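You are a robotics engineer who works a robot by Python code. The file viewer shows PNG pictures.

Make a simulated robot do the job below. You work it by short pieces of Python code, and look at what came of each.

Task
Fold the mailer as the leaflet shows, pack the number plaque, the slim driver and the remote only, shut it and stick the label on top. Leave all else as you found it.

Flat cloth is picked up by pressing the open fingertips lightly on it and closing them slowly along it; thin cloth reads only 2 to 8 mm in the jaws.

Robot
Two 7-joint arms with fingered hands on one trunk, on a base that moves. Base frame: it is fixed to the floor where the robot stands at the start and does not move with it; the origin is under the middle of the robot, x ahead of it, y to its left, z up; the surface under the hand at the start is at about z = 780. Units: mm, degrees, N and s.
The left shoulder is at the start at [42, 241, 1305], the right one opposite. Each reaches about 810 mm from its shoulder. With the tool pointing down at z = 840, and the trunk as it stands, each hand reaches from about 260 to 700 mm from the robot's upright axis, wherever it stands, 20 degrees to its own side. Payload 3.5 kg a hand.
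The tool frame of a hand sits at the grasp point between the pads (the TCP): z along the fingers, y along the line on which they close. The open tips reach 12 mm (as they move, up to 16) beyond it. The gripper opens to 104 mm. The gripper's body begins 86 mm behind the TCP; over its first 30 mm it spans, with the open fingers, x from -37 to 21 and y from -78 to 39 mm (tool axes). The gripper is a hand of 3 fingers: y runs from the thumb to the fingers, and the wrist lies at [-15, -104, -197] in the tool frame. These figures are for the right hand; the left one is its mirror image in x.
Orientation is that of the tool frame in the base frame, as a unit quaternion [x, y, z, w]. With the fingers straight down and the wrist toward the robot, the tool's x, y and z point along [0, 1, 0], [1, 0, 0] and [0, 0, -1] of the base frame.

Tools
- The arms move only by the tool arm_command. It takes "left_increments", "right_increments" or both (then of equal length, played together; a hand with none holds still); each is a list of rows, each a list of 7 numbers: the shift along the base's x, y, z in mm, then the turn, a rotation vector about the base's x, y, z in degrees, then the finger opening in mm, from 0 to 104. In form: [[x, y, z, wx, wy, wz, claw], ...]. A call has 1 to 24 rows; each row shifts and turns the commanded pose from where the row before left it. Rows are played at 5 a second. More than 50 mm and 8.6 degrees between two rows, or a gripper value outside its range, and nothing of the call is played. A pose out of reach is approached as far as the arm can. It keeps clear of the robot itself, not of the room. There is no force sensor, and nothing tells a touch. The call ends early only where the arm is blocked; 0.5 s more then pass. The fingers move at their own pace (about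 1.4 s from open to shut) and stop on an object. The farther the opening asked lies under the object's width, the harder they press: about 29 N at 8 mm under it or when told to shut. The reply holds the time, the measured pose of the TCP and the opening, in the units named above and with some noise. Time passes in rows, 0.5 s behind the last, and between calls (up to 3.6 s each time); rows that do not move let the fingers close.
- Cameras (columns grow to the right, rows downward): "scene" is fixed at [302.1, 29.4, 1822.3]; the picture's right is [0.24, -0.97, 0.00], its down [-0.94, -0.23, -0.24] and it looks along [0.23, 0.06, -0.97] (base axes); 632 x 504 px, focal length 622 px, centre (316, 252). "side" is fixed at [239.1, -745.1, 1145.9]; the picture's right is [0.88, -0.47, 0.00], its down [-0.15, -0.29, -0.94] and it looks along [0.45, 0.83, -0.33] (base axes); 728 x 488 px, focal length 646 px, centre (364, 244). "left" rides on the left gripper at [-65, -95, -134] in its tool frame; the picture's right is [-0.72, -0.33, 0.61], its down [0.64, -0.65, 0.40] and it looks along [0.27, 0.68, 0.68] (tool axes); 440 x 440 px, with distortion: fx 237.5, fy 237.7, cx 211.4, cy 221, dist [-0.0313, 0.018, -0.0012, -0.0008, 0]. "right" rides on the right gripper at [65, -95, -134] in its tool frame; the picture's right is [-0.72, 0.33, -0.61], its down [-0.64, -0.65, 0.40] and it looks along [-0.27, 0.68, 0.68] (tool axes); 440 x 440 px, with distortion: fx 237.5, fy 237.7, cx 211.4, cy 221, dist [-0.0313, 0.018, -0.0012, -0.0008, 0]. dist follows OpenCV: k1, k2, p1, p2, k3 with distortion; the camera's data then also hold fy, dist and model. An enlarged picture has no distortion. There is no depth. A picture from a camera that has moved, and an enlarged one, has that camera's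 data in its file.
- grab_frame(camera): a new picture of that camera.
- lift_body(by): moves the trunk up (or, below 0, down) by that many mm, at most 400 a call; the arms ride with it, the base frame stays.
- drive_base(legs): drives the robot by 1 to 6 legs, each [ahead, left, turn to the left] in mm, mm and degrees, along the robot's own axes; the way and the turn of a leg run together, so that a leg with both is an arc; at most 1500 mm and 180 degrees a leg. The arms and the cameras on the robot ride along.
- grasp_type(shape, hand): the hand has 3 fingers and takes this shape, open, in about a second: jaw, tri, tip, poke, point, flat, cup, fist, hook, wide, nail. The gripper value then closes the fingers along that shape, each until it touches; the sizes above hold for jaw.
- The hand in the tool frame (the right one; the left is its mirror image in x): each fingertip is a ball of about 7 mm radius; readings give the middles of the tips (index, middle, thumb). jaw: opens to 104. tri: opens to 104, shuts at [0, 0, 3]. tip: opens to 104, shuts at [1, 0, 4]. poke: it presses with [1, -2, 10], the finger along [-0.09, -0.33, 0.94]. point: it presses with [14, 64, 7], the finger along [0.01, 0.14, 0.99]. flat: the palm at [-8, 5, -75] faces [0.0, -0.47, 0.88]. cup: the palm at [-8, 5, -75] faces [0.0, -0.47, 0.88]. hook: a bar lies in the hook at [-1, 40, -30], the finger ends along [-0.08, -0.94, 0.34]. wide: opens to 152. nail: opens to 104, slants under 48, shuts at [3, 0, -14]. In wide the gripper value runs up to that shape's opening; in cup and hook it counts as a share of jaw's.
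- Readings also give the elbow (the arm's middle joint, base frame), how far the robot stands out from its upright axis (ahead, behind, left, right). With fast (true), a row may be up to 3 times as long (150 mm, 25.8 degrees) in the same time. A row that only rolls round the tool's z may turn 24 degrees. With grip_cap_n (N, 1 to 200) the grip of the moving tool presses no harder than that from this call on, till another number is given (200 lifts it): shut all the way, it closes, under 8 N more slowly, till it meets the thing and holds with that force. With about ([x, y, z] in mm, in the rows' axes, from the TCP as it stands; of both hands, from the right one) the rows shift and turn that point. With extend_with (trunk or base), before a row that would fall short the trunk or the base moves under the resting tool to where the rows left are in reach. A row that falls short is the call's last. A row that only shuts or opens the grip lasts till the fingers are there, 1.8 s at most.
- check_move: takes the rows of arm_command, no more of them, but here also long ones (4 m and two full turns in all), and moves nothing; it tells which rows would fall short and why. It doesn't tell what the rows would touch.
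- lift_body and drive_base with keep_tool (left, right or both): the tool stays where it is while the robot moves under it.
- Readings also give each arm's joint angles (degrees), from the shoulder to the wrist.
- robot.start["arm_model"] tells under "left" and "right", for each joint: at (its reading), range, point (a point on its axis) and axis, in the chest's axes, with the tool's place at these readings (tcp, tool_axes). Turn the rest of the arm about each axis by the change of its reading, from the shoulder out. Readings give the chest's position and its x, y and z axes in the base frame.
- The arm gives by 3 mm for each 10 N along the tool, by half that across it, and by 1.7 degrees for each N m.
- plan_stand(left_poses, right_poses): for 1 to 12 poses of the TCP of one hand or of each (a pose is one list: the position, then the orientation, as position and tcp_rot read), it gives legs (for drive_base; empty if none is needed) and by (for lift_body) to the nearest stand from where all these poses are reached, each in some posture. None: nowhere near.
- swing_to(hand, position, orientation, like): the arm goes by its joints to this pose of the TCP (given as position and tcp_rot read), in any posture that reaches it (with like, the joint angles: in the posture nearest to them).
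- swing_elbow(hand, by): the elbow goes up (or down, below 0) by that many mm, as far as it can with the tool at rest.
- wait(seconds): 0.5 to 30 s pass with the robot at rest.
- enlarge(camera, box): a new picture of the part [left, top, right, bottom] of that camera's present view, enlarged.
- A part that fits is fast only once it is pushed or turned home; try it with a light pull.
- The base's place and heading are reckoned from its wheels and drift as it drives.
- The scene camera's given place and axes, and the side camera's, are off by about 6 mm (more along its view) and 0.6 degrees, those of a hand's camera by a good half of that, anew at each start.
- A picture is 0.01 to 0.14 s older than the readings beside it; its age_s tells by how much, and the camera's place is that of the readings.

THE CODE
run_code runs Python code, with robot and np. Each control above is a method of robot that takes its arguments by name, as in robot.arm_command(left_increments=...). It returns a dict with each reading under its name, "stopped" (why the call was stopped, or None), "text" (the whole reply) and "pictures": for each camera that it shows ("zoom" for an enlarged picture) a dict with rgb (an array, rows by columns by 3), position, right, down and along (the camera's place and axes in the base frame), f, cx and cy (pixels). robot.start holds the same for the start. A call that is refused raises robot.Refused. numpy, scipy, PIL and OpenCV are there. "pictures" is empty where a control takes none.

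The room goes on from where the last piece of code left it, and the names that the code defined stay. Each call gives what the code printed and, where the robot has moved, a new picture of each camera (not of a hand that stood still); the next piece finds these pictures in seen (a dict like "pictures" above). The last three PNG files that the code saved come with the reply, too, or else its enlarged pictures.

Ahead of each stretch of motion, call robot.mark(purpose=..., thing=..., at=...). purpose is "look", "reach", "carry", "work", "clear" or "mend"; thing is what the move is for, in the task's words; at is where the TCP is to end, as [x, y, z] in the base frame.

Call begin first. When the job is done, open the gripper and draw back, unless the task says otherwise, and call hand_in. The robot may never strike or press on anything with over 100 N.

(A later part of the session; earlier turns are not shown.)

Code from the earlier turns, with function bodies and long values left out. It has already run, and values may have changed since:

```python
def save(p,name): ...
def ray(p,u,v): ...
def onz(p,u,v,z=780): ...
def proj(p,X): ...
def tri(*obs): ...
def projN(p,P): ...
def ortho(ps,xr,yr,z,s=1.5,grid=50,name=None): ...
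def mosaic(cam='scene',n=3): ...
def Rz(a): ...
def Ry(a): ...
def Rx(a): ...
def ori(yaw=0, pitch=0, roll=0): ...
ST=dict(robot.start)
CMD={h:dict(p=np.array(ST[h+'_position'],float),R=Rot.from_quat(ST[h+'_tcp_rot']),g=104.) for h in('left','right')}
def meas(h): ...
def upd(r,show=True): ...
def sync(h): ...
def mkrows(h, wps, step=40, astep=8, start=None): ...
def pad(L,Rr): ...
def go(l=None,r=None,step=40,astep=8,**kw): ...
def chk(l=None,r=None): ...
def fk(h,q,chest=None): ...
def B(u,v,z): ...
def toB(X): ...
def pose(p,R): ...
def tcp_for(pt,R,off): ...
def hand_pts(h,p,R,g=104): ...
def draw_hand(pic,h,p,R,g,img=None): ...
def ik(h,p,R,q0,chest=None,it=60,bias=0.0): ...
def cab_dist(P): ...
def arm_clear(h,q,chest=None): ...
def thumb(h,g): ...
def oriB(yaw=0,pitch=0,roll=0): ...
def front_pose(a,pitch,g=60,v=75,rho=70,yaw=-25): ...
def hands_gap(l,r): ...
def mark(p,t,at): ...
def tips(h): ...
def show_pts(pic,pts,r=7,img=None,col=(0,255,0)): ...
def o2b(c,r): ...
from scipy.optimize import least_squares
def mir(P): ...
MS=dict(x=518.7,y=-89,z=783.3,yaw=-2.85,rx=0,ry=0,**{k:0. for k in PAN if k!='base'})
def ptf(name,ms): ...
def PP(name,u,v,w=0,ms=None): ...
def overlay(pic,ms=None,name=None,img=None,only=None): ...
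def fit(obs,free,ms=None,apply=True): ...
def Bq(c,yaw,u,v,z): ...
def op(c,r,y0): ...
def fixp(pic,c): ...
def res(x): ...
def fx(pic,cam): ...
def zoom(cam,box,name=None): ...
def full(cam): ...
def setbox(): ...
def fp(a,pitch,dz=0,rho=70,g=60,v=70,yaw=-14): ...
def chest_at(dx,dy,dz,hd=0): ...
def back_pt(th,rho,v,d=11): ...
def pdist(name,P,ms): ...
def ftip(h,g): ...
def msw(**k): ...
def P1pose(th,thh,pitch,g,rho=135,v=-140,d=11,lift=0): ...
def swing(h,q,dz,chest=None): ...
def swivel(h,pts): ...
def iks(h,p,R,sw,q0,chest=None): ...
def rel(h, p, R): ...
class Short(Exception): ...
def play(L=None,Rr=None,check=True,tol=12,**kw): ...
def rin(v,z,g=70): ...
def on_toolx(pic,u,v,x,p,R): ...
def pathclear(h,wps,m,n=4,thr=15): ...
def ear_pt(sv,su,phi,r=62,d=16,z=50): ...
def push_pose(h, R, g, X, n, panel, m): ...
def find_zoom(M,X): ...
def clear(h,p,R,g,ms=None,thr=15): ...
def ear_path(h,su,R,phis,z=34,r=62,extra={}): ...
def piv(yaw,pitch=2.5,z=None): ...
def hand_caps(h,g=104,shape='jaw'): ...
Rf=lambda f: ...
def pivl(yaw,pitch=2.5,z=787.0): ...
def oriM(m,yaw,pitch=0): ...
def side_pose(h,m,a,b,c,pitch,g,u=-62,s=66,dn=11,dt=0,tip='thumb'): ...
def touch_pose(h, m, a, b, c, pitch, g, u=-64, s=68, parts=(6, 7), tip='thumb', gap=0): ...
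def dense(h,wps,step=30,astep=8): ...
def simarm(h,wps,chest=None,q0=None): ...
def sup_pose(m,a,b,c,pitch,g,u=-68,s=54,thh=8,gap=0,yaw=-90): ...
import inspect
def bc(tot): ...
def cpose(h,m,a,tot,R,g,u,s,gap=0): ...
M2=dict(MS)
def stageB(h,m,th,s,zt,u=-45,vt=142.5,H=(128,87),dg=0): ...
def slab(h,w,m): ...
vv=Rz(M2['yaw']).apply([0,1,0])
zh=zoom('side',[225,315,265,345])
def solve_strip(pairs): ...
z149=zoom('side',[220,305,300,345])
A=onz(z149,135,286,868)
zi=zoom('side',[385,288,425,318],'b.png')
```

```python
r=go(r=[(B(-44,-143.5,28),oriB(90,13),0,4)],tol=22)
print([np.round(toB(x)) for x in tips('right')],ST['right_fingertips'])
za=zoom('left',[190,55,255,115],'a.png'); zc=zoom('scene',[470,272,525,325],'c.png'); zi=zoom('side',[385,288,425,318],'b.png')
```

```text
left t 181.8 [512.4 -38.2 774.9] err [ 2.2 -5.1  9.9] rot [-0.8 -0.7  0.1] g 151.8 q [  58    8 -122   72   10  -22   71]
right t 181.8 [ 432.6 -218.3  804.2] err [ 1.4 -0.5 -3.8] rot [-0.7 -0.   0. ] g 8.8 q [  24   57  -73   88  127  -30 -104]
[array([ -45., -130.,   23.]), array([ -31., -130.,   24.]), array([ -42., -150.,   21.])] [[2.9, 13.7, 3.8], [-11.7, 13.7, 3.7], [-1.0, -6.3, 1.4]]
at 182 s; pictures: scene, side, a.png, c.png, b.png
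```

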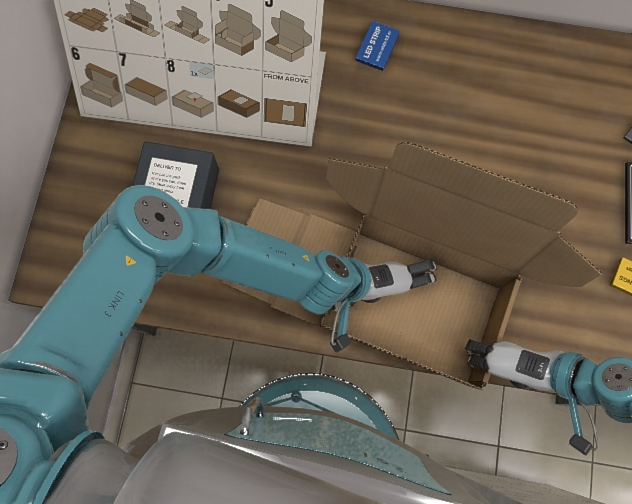

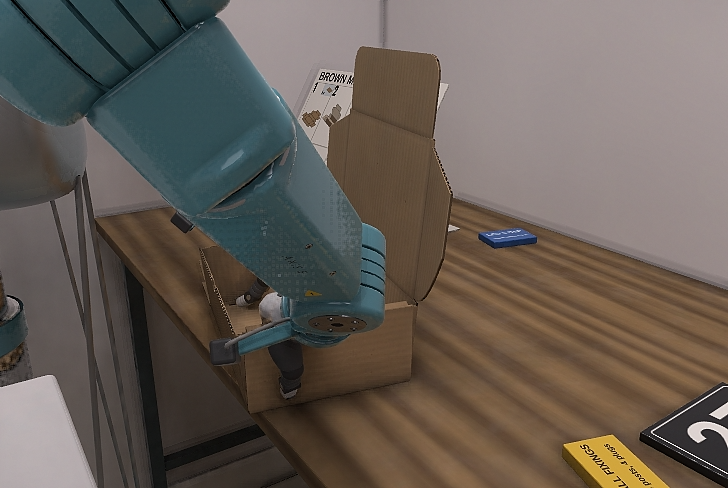

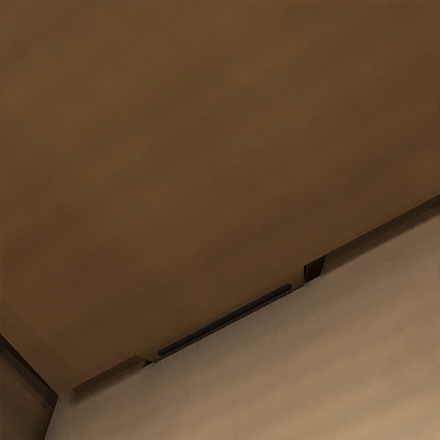

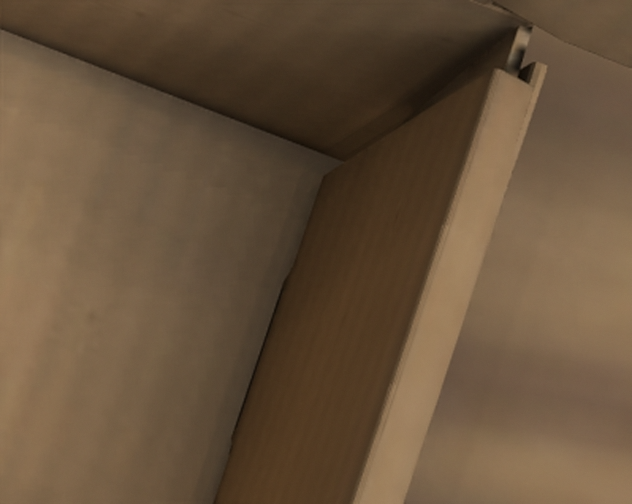

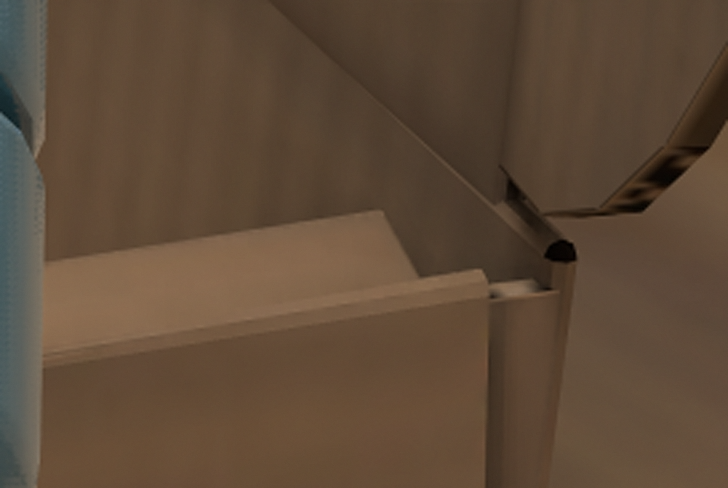

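```python
r=go(r=[(B(-43,-144.5,27),oriB(90,11),0,2),(B(-43,-143.5,24.5),oriB(90,-3),0,5)],tol=22)
print([np.round(toB(x)) for x in tips('right')],ST['right_fingertips'])
za=zoom('left',[190,55,255,115],'a.png'); zc=zoom('scene',[470,272,525,325],'c.png'); zi=zoom('side',[385,288,425,318],'b.png')
```

```text
left t 183.6 [512.3 -38.1 774.7] err [ 2.1 -5.   9.7] rot [-0.7 -0.8  0.3] g 152.0 q [  58    8 -122   72   10  -22   71]
right t 183.6 [ 432.5 -217.7  805.4] err [0.3 0.3 0.9] rot [ 0.6 -0.1  0.1] g 9.0 q [  49   56 -104   98   86  -19  -51]
[array([ -46., -131.,   20.]), array([ -32., -130.,   22.]), array([ -41., -151.,   23.])] [[3.2, 12.2, 4.7], [-11.3, 13.1, 2.9], [-1.5, -7.3, 2.3]]
at 184 s; pictures: scene, right, side, a.png, c.png, b.png
```

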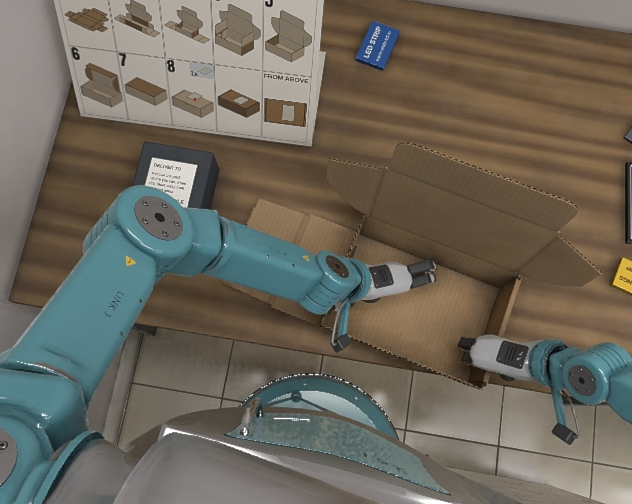

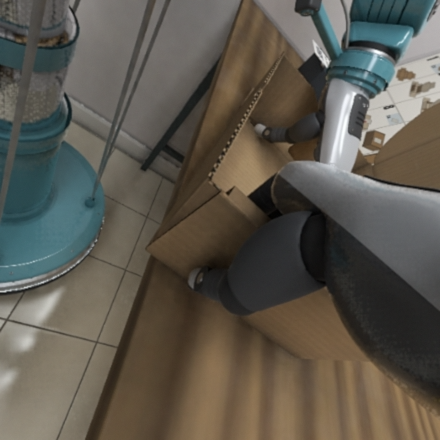

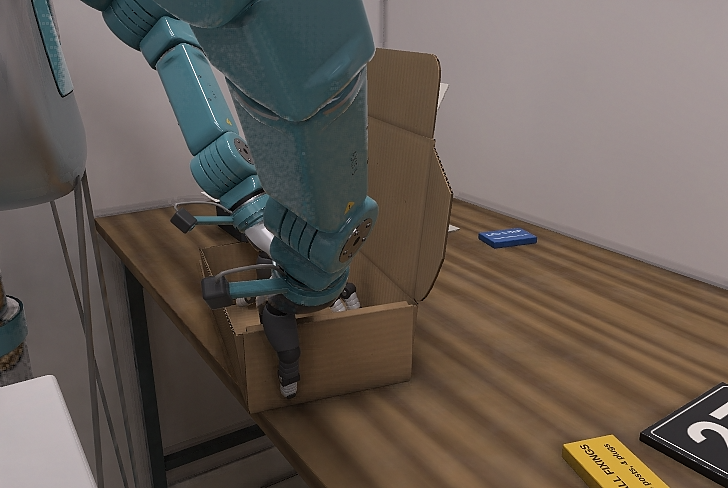

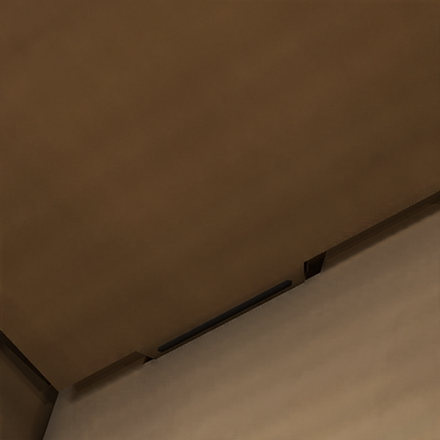

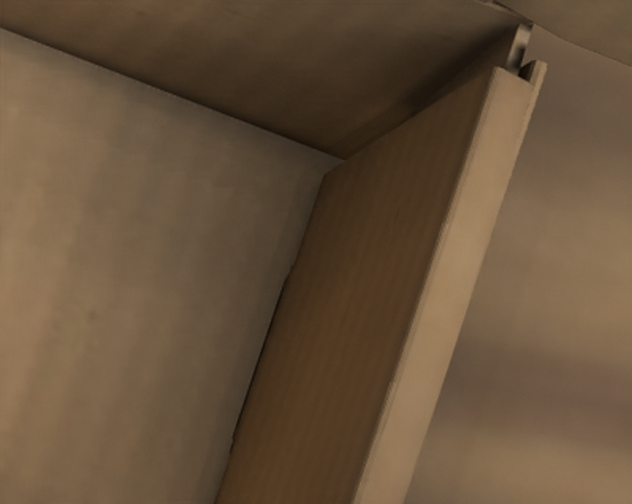

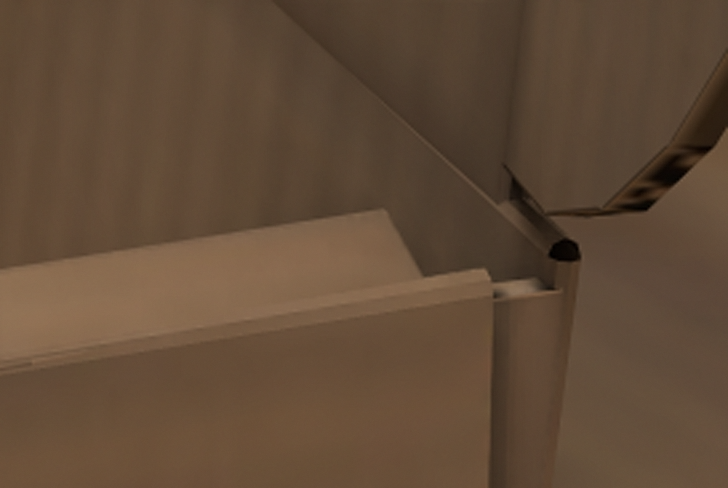

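```python
r=go(r=[(B(-43,-144,15),oriB(90,-5),0,5)],tol=22)
print([np.round(toB(x)) for x in tips('right')],ST['right_fingertips'])
za=zoom('left',[190,55,255,115],'a.png'); zc=zoom('scene',[470,272,525,325],'c.png'); zi=zoom('side',[385,288,425,318],'b.png')
```

```text
left t 184.9 [513.  -38.6 775. ] err [ 2.8 -5.5 10. ] rot [-0.8 -0.7  0.3] g 151.8 q [  58    8 -122   72   10  -22   71]
right t 184.9 [ 433.1 -214.8  802.7] err [0.9 3.7 7.7] rot [ 1.  -0.3 -0. ] g 10.9 q [  49   55 -104   98   81  -20  -45]
[array([ -43., -130.,   20.]), array([ -31., -129.,   20.]), array([ -42., -148.,   21.])] [[0.6, 10.5, 2.4], [-11.9, 11.8, 1.4], [-0.9, -8.0, 2.6]]
at 185 s; pictures: scene, side, a.png, c.png, b.png
```

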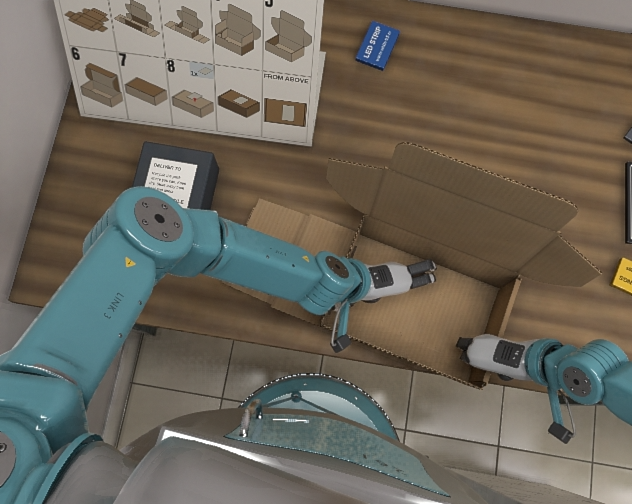

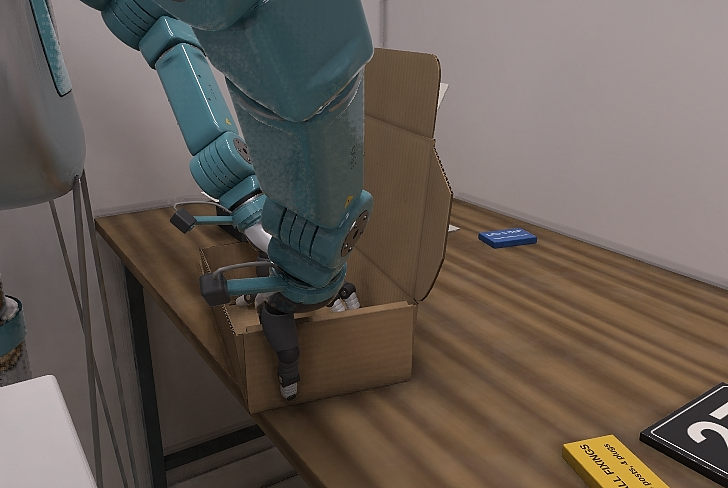

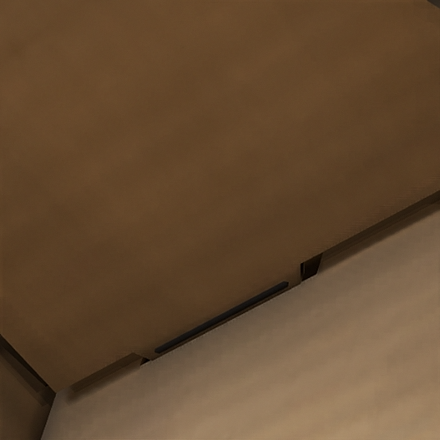

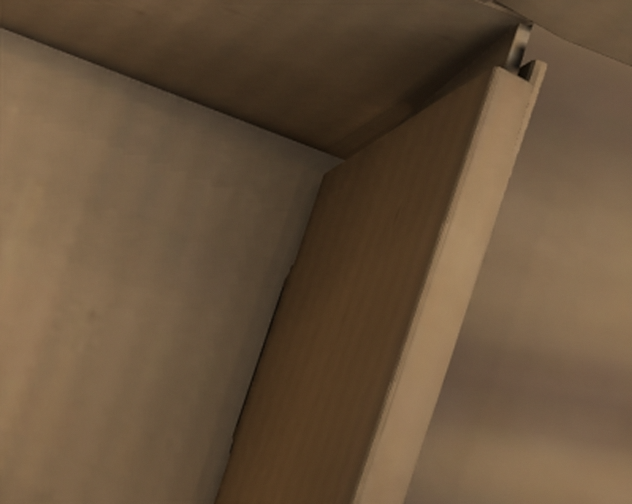

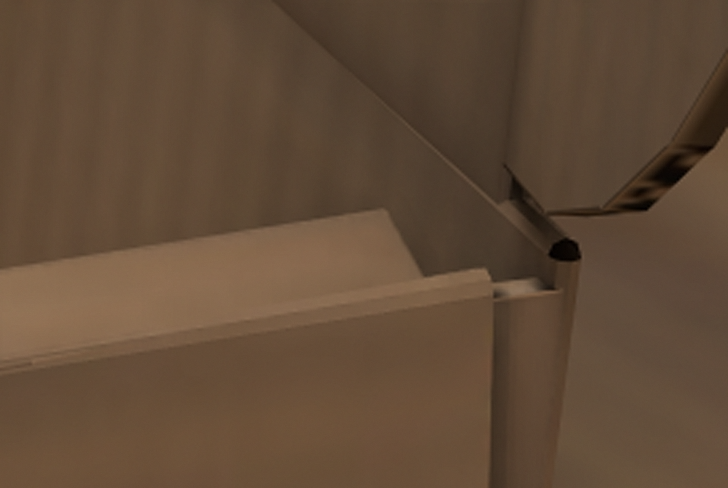

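```python
r=go(r=[(B(-43,-141,21),oriB(90,-4),0,2)],tol=22)
za=zoom('side',[370,290,460,390],'a.png'); zb=zoom('side',[195,315,295,420],'b.png'); zc=zoom('scene',[290,190,550,400],'c.png')
```

```text
left t 185.9 [513.5 -38.8 775. ] err [ 3.3 -5.7 10. ] rot [-0.8 -0.8  0.3] g 151.8 q [  58    8 -122   72   10  -22   71]
right t 185.9 [ 432.8 -215.1  803.9] err [0.2 0.4 2.9] rot [ 0.5 -0.4 -0.4] g 10.2 q [  49   55 -104   98   81  -19  -46]
at 186 s; pictures: scene, side, a.png, b.png, c.png
```

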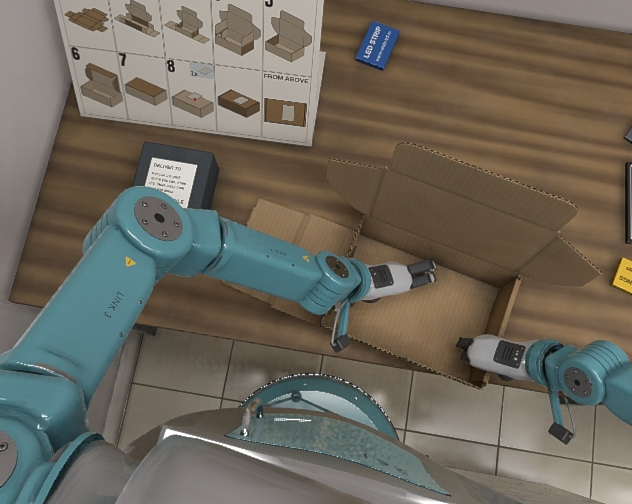

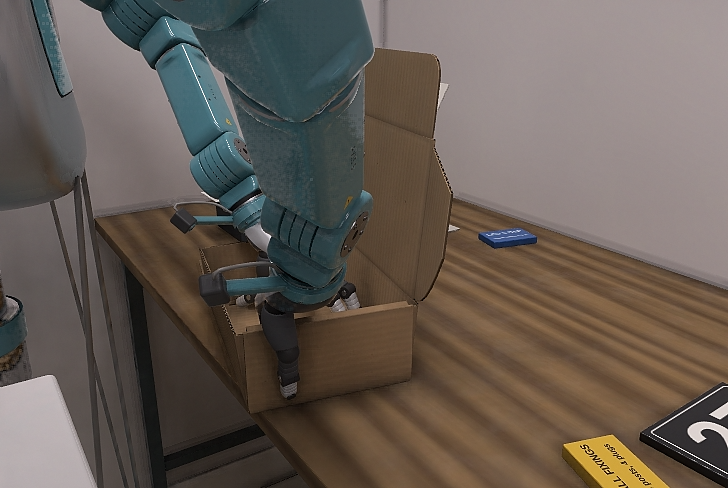

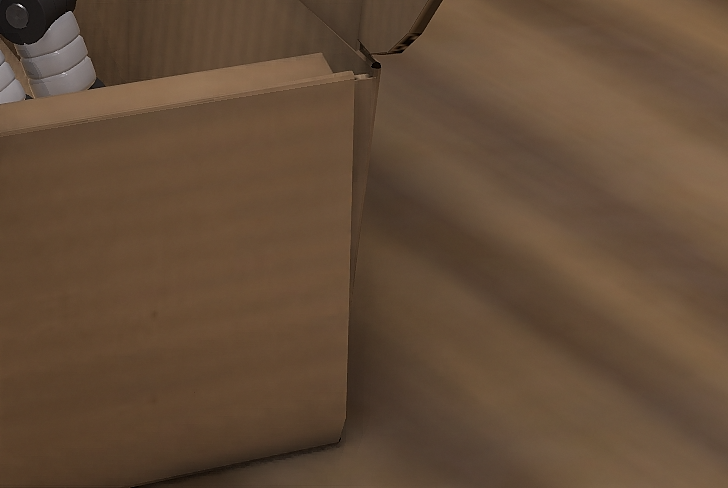

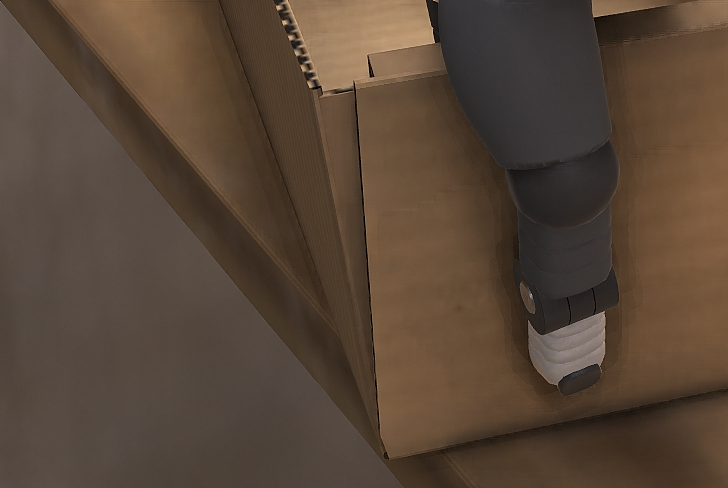

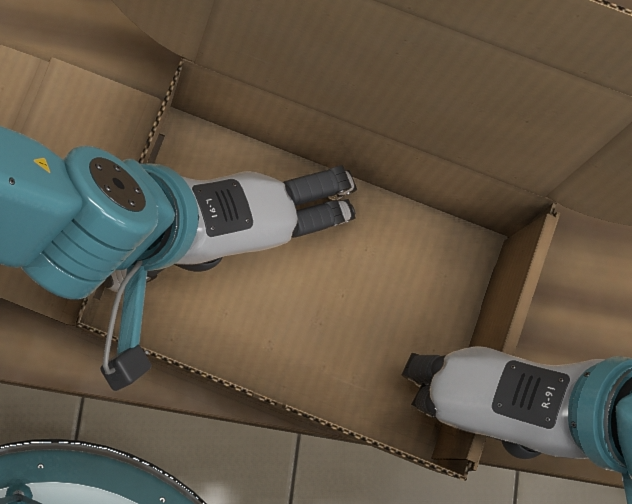

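```python
MS.update(front=84,back=83.5,sideR=89,stripR=72,innerR=106)
obs=[(zc,(183,60),('back',174.5,129,-1)),(zc,(78,324),('front',-174.7,129,-1)),(zc,(467,477),('front',-174.7,-129,-1)),(zc,(552,202),('back',174.5,-129,-1)),(zc,(172,106),('base',87,128)),
(za,(341,441),('base',87.4,-133,-2)),(zb,(386,455),('base',-87.4,-133,-2)),(za,(376,66),('back',174.5,-130,-1)),(zb,(315,89),('front',-174.7,-130,-1))]
fit(obs,['x','y','yaw','front','back'])
OLD=(B(0,0,0).copy(),M2['yaw']); setbox(); M2=dict(MS)
print(np.round(toB(CMD['right']['p']),1),np.round(toB(meas('right')[0]),1),np.round(toB(CMD['left']['p']),1))
overlay(zc,MS,'a.png')
zd=zoom('scene',[330,205,385,265],'b.png')
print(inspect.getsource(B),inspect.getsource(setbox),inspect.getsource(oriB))
```

```text
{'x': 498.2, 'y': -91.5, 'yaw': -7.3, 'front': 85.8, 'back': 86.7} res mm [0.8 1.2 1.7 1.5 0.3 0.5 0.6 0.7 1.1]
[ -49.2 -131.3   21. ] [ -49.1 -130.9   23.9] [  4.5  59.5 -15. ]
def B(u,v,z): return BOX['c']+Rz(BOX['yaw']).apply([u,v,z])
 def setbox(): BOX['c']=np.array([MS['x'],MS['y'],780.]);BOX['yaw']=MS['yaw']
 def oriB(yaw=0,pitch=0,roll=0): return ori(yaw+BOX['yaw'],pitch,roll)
at 186 s; pictures: a.png, b.png
```

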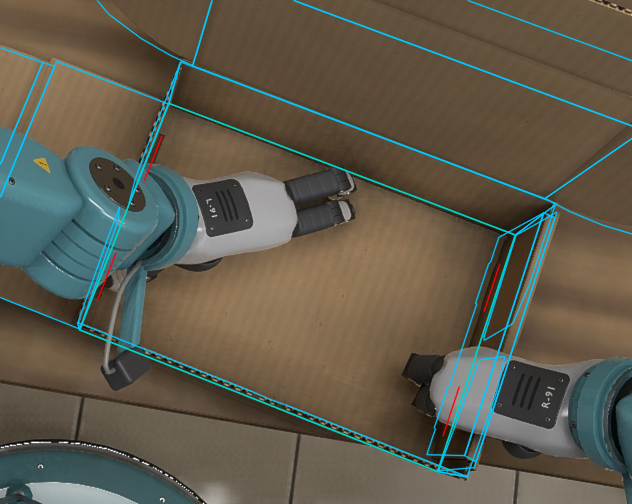

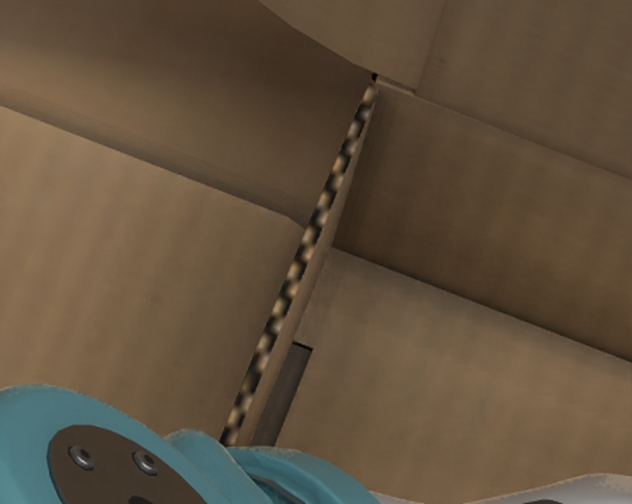

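```python
for uv in [(368,85),(298,265),(228,440)]: print(np.round(toB(onz(zd,*uv,866.5)),1))
RH=(meas('right')[0],meas('right')[1],10)
Wl=[(B(4,59,20),None,152,2),(B(2,70,70),oriB(-42,-2),110),(B(0,92,112),oriB(-22,-4),90),(B(-1,128,118),oriB(-3.5,0),83)]
pathclear('left',Wl,M2,4,12); print([hands_gap(w,RH) for w in Wl])
simarm('left',Wl); x=chk(l=Wl)
```

```text
[ 95.  130.9  86.5]
[ 56.7 130.8  86.5]
[ 19.9 130.9  86.5]
   [ 4. 59. -6.] TABLETOP/i3 -2 base/i3+_5 base/m3+_5 base/t3+_4 table/i3 -2 sideL/t3+1 earFL/t3+1 earFL/t2+8
   [ 4. 59.  3.] TABLETOP/i3 7 earFL/t3+1 base/i3+4 base/m3+4 base/t3+5 table/i3 7 sideL/t3+7 earFL/t2+8
   [ 4. 59. 11.] TABLETOP/i3 16 earFL/t3+1 earFL/t2+8
   [ 4. 59. 20.] earFL/t3+1 earFL/t2+9
   [ 4. 62. 32.] earFL/t3+0 earFL/t2+8
   [ 3. 64. 45.] earFL/t3+_0 earFL/t2+7
   [ 3. 67. 57.] earFL/t3+_1 earFL/t2+7
   [ 2. 70. 70.] earFL/t3+_2
Traceback (most recent call last):
  File "code138", line 4, in <module>
    pathclear('left',Wl,M2,4,12); print([hands_gap(w,RH) for w in Wl])
                                         ~~~~~~~~~^^^^^^
  File "code13", line 40, in hands_gap
    A=hand_pts('left',*l[:3]);Bq=hand_pts('right',*r[:3])
  File "code11", line 21, in hand_pts
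    for t in np.linspace(0,1,5): out.append([*(p+R.apply(a+(b-a)*t)),r,i])
                                                 ^^^^^^^
AttributeError: 'NoneType' object has no attribute 'apply'
at 186 s; pictures: none, as the robot has not moved
```

```python
RL0=CMD['left']['R']
Wl=[(B(5,57,18),RL0,140,2),(B(3,62,70),oriB(-44,-2),110),(B(0,86,114),oriB(-24,-4),90),(B(-1,129,120),oriB(-3.5,0),83)]
pathclear('left',Wl,M2,4,8); print([hands_gap(w,RH) for w in Wl])
simarm('left',Wl)
mark('reach','mailer: left ears',Wl[-1][0])
r=go(l=Wl,r=[(CMD['right']['p']+2.2*vv,None,0,2)],tol=16)
print([np.round(toB(x),1) for x in tips('left')])
zd=zoom('scene',[290,200,400,340],'a.png'); ze=zoom('left',[60,120,380,440],'b.png'); zf=zoom('right',[190,40,340,190],'c.png')
```

```text
[ 5. 59. -7.] TABLETOP/i3 -2 base/i3+_6 base/m3+_6 base/t3+_4 table/i3 -2 sideL/t3+1 earFL/t3+1
   [ 5. 58.  2.] TABLETOP/i3 6 earFL/t3+2 base/i3+3 base/m3+3 base/t3+4 table/i3 6 sideL/t3+7
   [ 5. 58. 10.] TABLETOP/i3 14 earFL/t3+2
   [ 5. 57. 18.] earFL/t3+3
   [ 4. 58. 31.] earFL/t3+3
   [ 4. 59. 44.] earFL/t3+4
   [ 3. 61. 57.] earFL/t3+4
   [ 3. 62. 70.] earFL/t3+4
[(104, 2, 5), (114, 1, 5), (158, 0, 5), (186, 12, 9)]
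left [510.4 -35.6 798. ] res 0.0 [  63    9 -124   79   14  -25   71] elbow [ 437.6  265.7 1183.2] cab 405
left [509.1 -30.4 850. ] res 0.0 [  70   12 -123   92   21  -37   73] elbow [ 454.4  280.1 1217.2] cab 406
left [509.2  -6.2 894. ] res 0.0 [  71   17 -117  104   23  -58   85] elbow [ 453.9  302.6 1225.3] cab 408
left [513.6  36.6 900. ] res 0.0 [  66   22 -113  110   15  -74  102] elbow [ 437.1  327.9 1205.8] cab 413
left t 188.4 [512.6  36.1 899.1] err [-1.  -0.5 -0.9] rot [ 0.2  0.1 -0. ] g 83.5 q [  62   23 -109  110   13  -76   97]
right t 188.4 [ 434.6 -213.8  805.2] err [ 1.6 -0.5  4.2] rot [ 0.5 -0.4 -0.5] g 10.1 q [  49   55 -104   98   81  -19  -46]
[array([ 45.6, 119.6, 114. ]), array([ 47.6, 135.5, 114.9]), array([-51.1, 131.2, 116.1])]
at 188 s; pictures: scene, left, side, a.png, b.png, c.png
```

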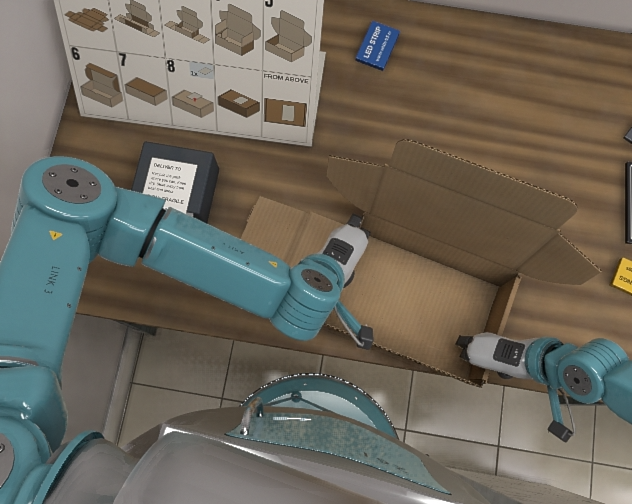

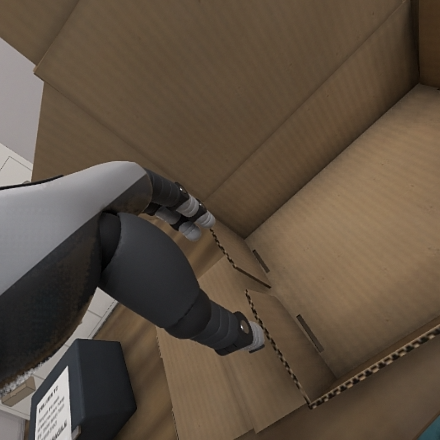

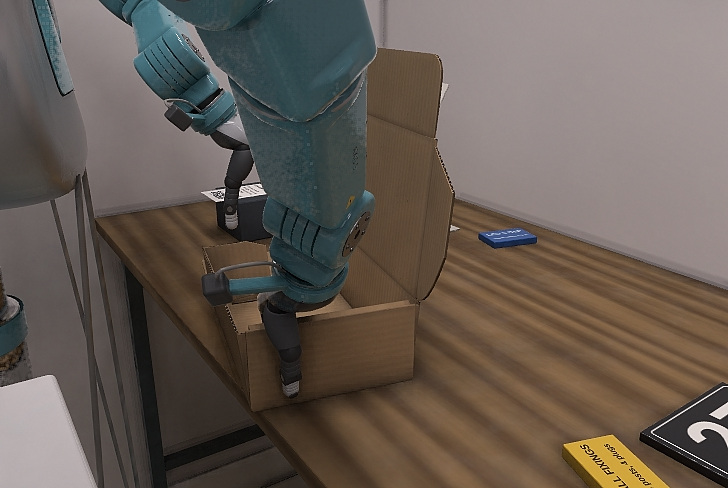

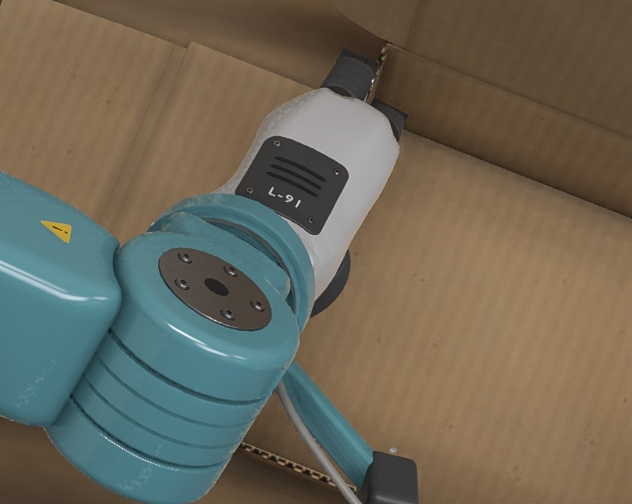

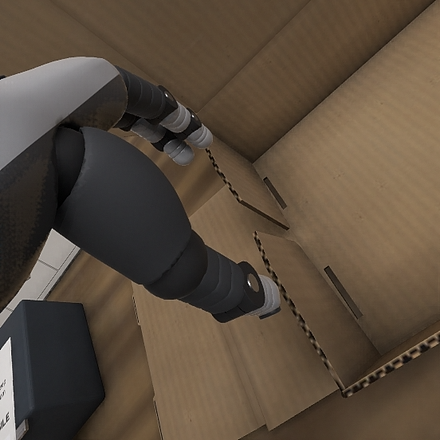

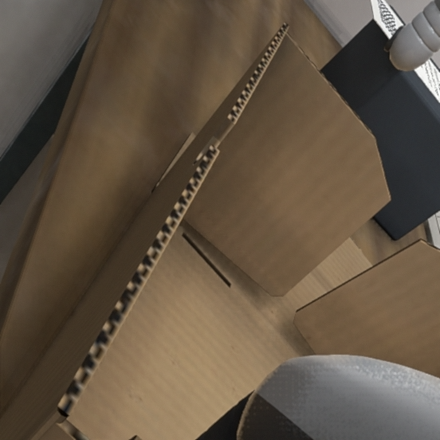

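```python
for nm,a,b in [('F hinge top',(342,392),(286,24)),('F free top',(255,233),(390,200)),('B free top',(240,201),(425,240))]:
    X,e=tri((ze,*a),(zf,*b)); print(nm,np.round(toB(X),1),e)
X=onz(zd,386,43,866); print('B hinge top scene',np.round(toB(X),1))
for z in (866,868): print([np.round(toB(onz(ze,*uv,z)),1) for uv in [(342,392),(305,330),(278,283),(207,150),(220,172)]])
d=ray(zf,376,142); print(d)
for v in (129,131,133):
    o=np.array(zf['position']); dd=d[1] if isinstance(d,tuple) else d
    s=(v-toB(o)[1])/(toB(o+dd)[1]-toB(o)[1]); print(np.round(toB(o+s*dd),1))
```

```text
F hinge top [-91.2 133.9  88.2] [0.2, 0.2]
F free top [ -7.3 135.8  78.4] [0.8, 0.8]
B free top [ 16.5 133.2  79.8] [1.2, 1.2]
B hinge top scene [100.6 131.7  86. ]
[array([-90.9, 134.8,  86. ]), array([-65.6, 135.6,  86. ]), array([-41.8, 135.8,  86. ]), array([ 63.7, 133.1,  86. ]), array([ 39.5, 132.9,  86. ])]
[array([-91., 134.,  88.]), array([-66. , 134.8,  88. ]), array([-42.5, 135. ,  88. ]), array([ 61.7, 132.4,  88. ]), array([ 37.8, 132.2,  88. ])]
(array([ 358.4, -284.2,  939.4]), array([ 0.3,  0.9, -0.2]))
[-32.5 129.   89.1]
[-32.  131.   88.7]
[-31.5 133.   88.2]
at 188 s; pictures: none, as the robot has not moved
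```

```python
Rl=oriB(-8.7,0)
def earpose(g,z):
    th=np.array([0,-(7+g/2),0]); mid=np.array([11,7+g/2,0]); c=(th+mid)/2
    return (B(4,133.5,z)-Rl.apply(c)+[0.6,0.4,0.6],Rl,g)
Wl=[earpose(74,104)+(2,),earpose(74,95.5)+(3,),earpose(66,91)+(2,),earpose(59,87.5)+(2,)]
mark('work','mailer: front and back walls upright',Wl[-1][0])
r=go(l=Wl,tol=16)
print([np.round(toB(x),1) for x in tips('left')],ST['left_fingertips'])
za=zoom('side',[385,288,425,318],'a.png'); zb=zoom('side',[215,310,275,350],'b.png'); zf=zoom('right',[190,40,340,190],'c.png')
```

```text
left t 190.7 [520.5  34.4 875.5] err [ 2.2 -1.1  7.4] rot [ 0.1 -0.7 -0.2] g 48.6 q [  61   23 -112  105   10  -67   95]
right t 190.7 [ 434.1 -213.   803.2] err [1.1 0.3 2.2] rot [ 0.5 -0.4 -0.5] g 9.9 q [  49   54 -104   97   82  -19  -46]
[array([ 40.4, 116.2,  91.9]), array([ 37.8, 134.2,  93.7]), array([-20.5, 132.5,  93.8])] [[-6.1, 35.7, 4.0], [11.3, 30.3, 2.2], [0.6, -27.0, 1.4]]
at 192 s; pictures: scene, left, side, a.png, b.png, c.png
```

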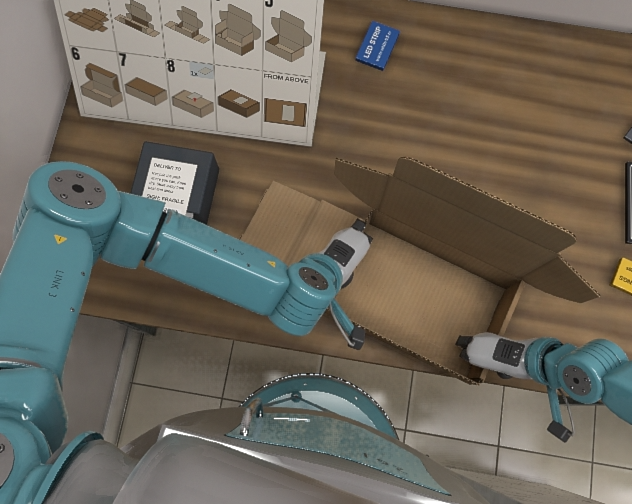

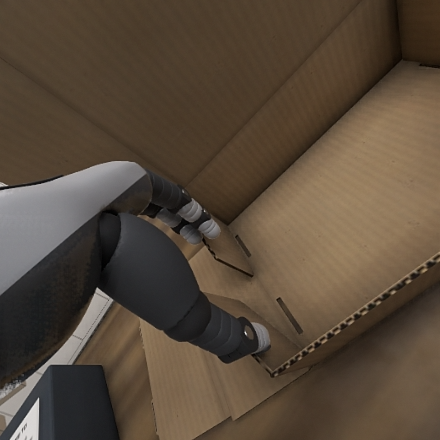

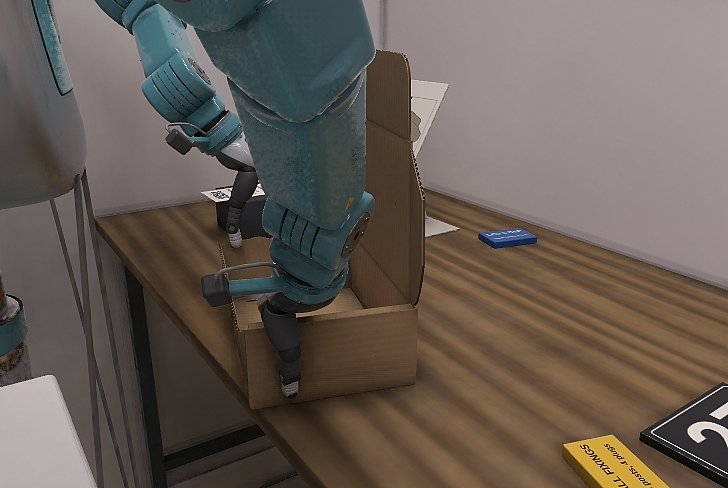

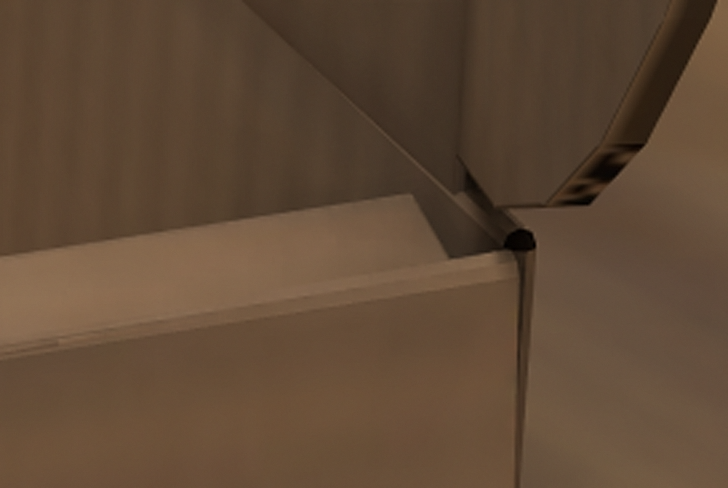

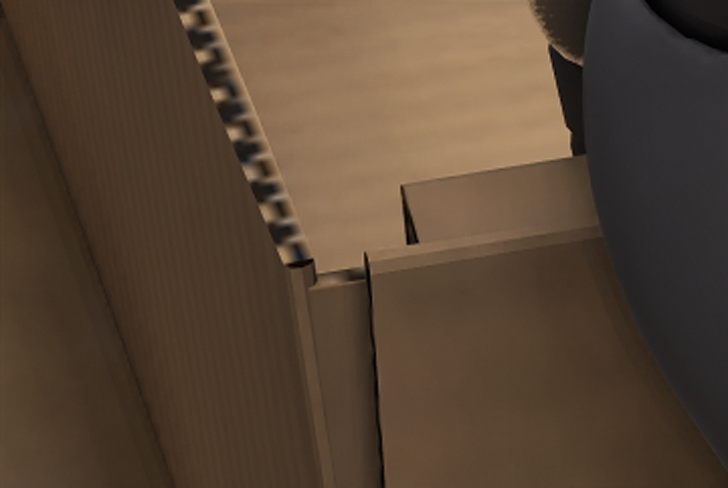

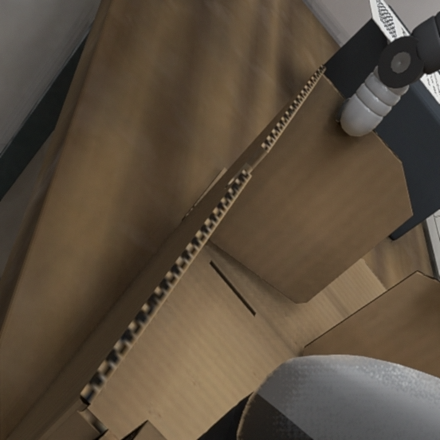

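```python
solve_strip([(zb,(367,252),(402,184),-1,0),(za,(515,250),(412,195),1,0)])
zl=zoom('left',[380,20,440,90],'a.png'); zc=zoom('scene',[470,272,535,330],'b.png'); zs=zoom('scene',[300,190,560,410],'c.png')
```

```text
[4.1 8.  1.3] [ 0.4  2.9 -0.4 -2.4]
at 192 s; pictures: a.png, b.png, c.png
```

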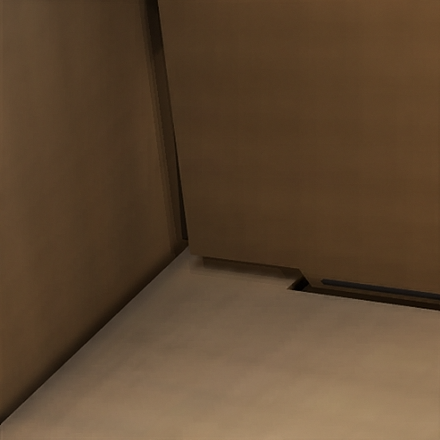

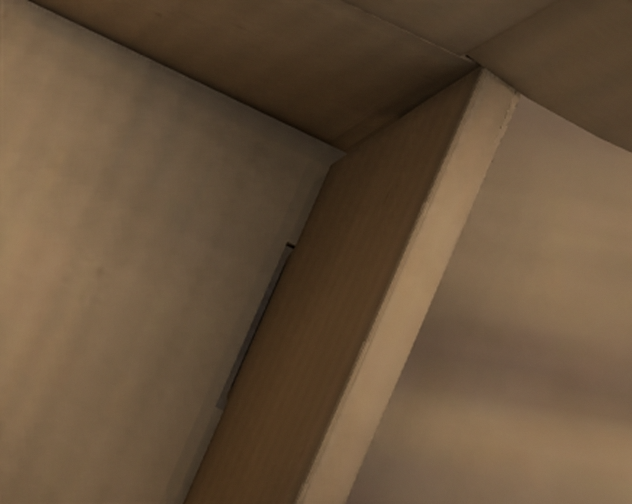

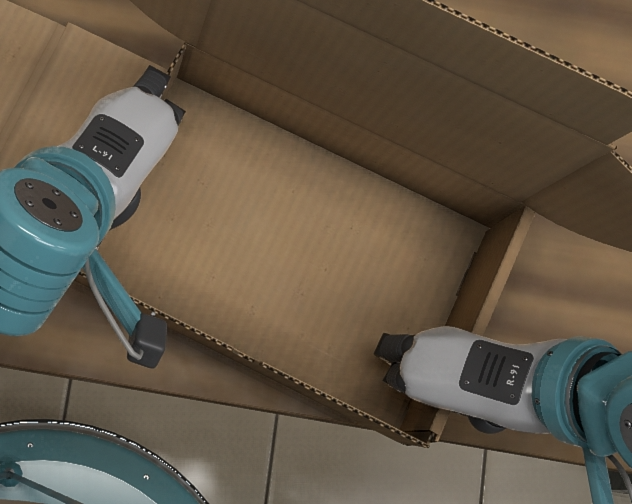

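```python
pr=CMD['right']['p'].copy(); yr=90-9.26
r=go(r=[(pr+[0,-1.5,5],ori(yr,8),0,4)],tol=16)
za=zoom('side',[385,288,425,318],'a.png'); zb=zoom('side',[215,310,275,350],'b.png'); zl=zoom('left',[380,20,440,90],'c.png')
```

```text
left t 193.0 [519.6  33.8 869.3] err [ 1.3 -1.7  1.2] rot [ 0.2 -0.4  0. ] g 58.7 q [  61   22 -112  104   10  -67   95]
right t 193.0 [ 435.4 -215.8  804.6] err [ 2.4 -1.  -1.4] rot [ 0.3  0.2 -0.2] g 9.2 q [ 34  57 -86  91 123 -24 -95]
at 194 s; pictures: scene, right, left, side, a.png, b.png, c.png
```

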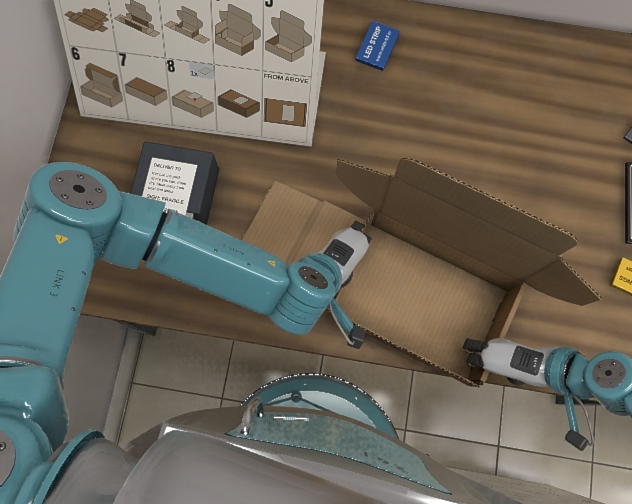

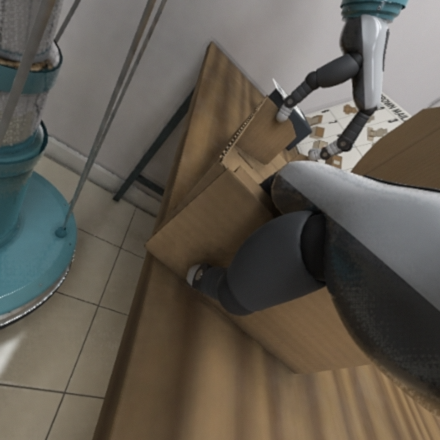

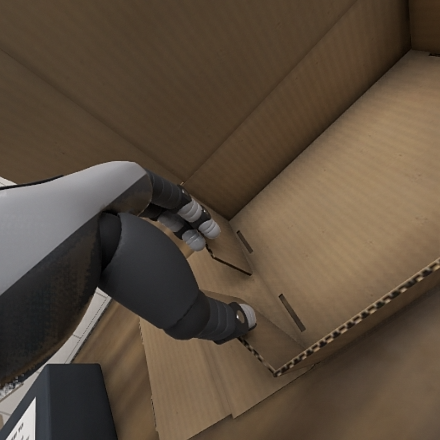

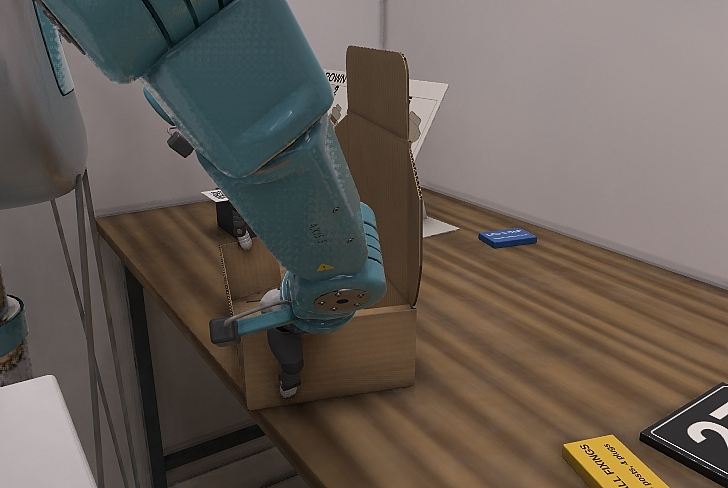

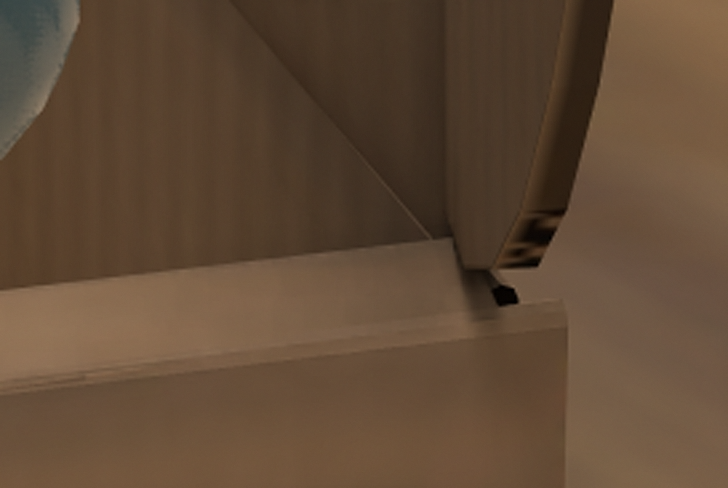

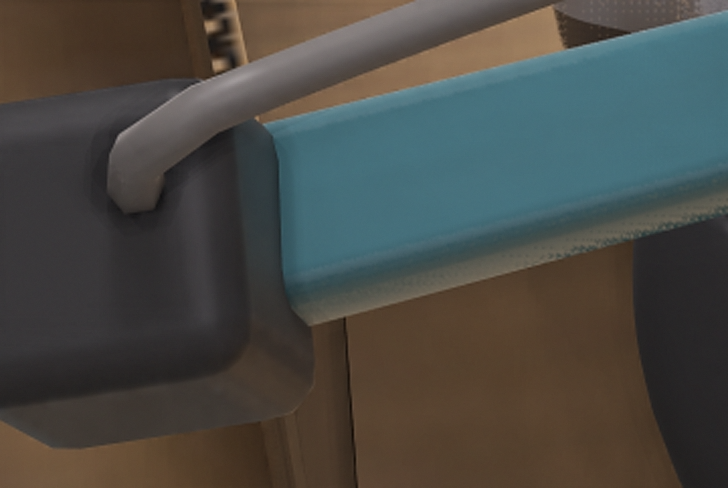

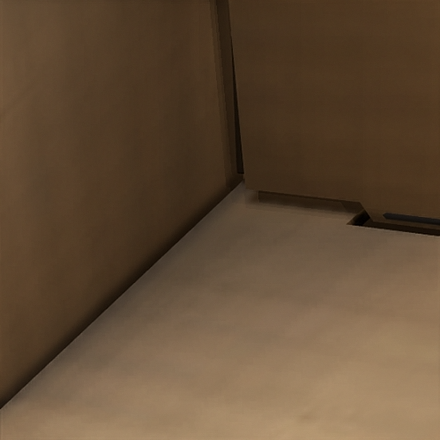

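```python
ze=zoom('left',[150,170,330,400],'a.png'); zf=zoom('right',[220,70,360,190],'b.png'); zs=zoom('scene',[300,190,560,410],'c.png')
print([np.round(x,1) for x in tips('left')],ST['left_fingertips'])
```

```text
[array([552.3,  18.1, 865.5]), array([558.4,  33.5, 864. ]), array([483. ,  44.7, 866.4])] [[-6.1, 35.7, 4.0], [10.4, 37.3, 5.6], [0.4, -38.2, 2.7]]
at 194 s; pictures: a.png, b.png, c.png
```

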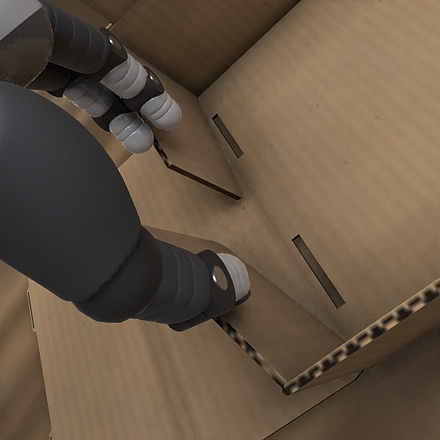

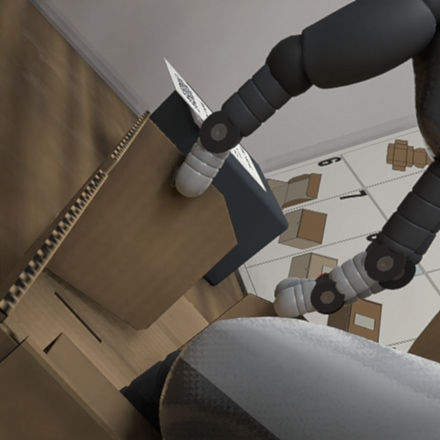

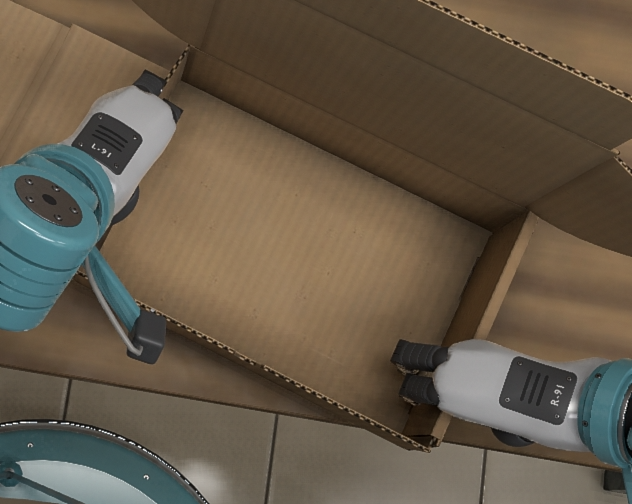

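```python
MS.update(front=85,back=91,earFL=84)
obs=[(zs,(189,45),('back',174.5,129,-1)),(zs,(429,449),('front',-174.7,-129,-1)),(zs,(182,82),('base',87,128)),(zs,(491,231),('base',87,-124)),(zs,(72,25),('sideL',87.4,218)),
(ze,(287,388),('front',-174.7,129,-1)),(zf,(148,113),('front',-174.7,129,-1)),(ze,(198,97),('base',87,128)),(ze,(170,166),('earBL',156.4,212.5,-1)),(zf,(237,241),('earFL',-156.4,212.5,-1)),(ze,(293,238),('base',-28,129.2)),(ze,(344,304),('base',-64,124.2)),(ze,(244,154),('base',28,124.2))]
fit(obs,['x','y','yaw','front','back','earFL','earBL']); setbox(); M2=dict(MS)
print([np.round(toB(x),1) for x in tips('left')]); print(np.round(toB(PP('earBL',168.2,187.5,-1)),1),np.round(toB(PP('front',-174.7,120,-2)),1),np.round(toB(meas('right')[0]),1))
overlay(ze,MS,'a.png')
```

```text
{'x': 508.9, 'y': -96.0, 'yaw': -12.8, 'front': 86.7, 'back': 92.1, 'earFL': 68.6, 'earBL': 84.1} res mm [0.6 2.6 2.3 3.8 3.1 1.5 0.6 1.6 0.  4.2 1.1 1.9 0.7]
[array([ 17.1, 120.9,  85.5]), array([ 19.6, 137.3,  84. ]), array([-56.3, 131.5,  86.4])]
[ 29.1 137.8  81.4] [-94.9 120.   89.7] [ -45.2 -133.1   24.6]
at 194 s; pictures: a.png
```

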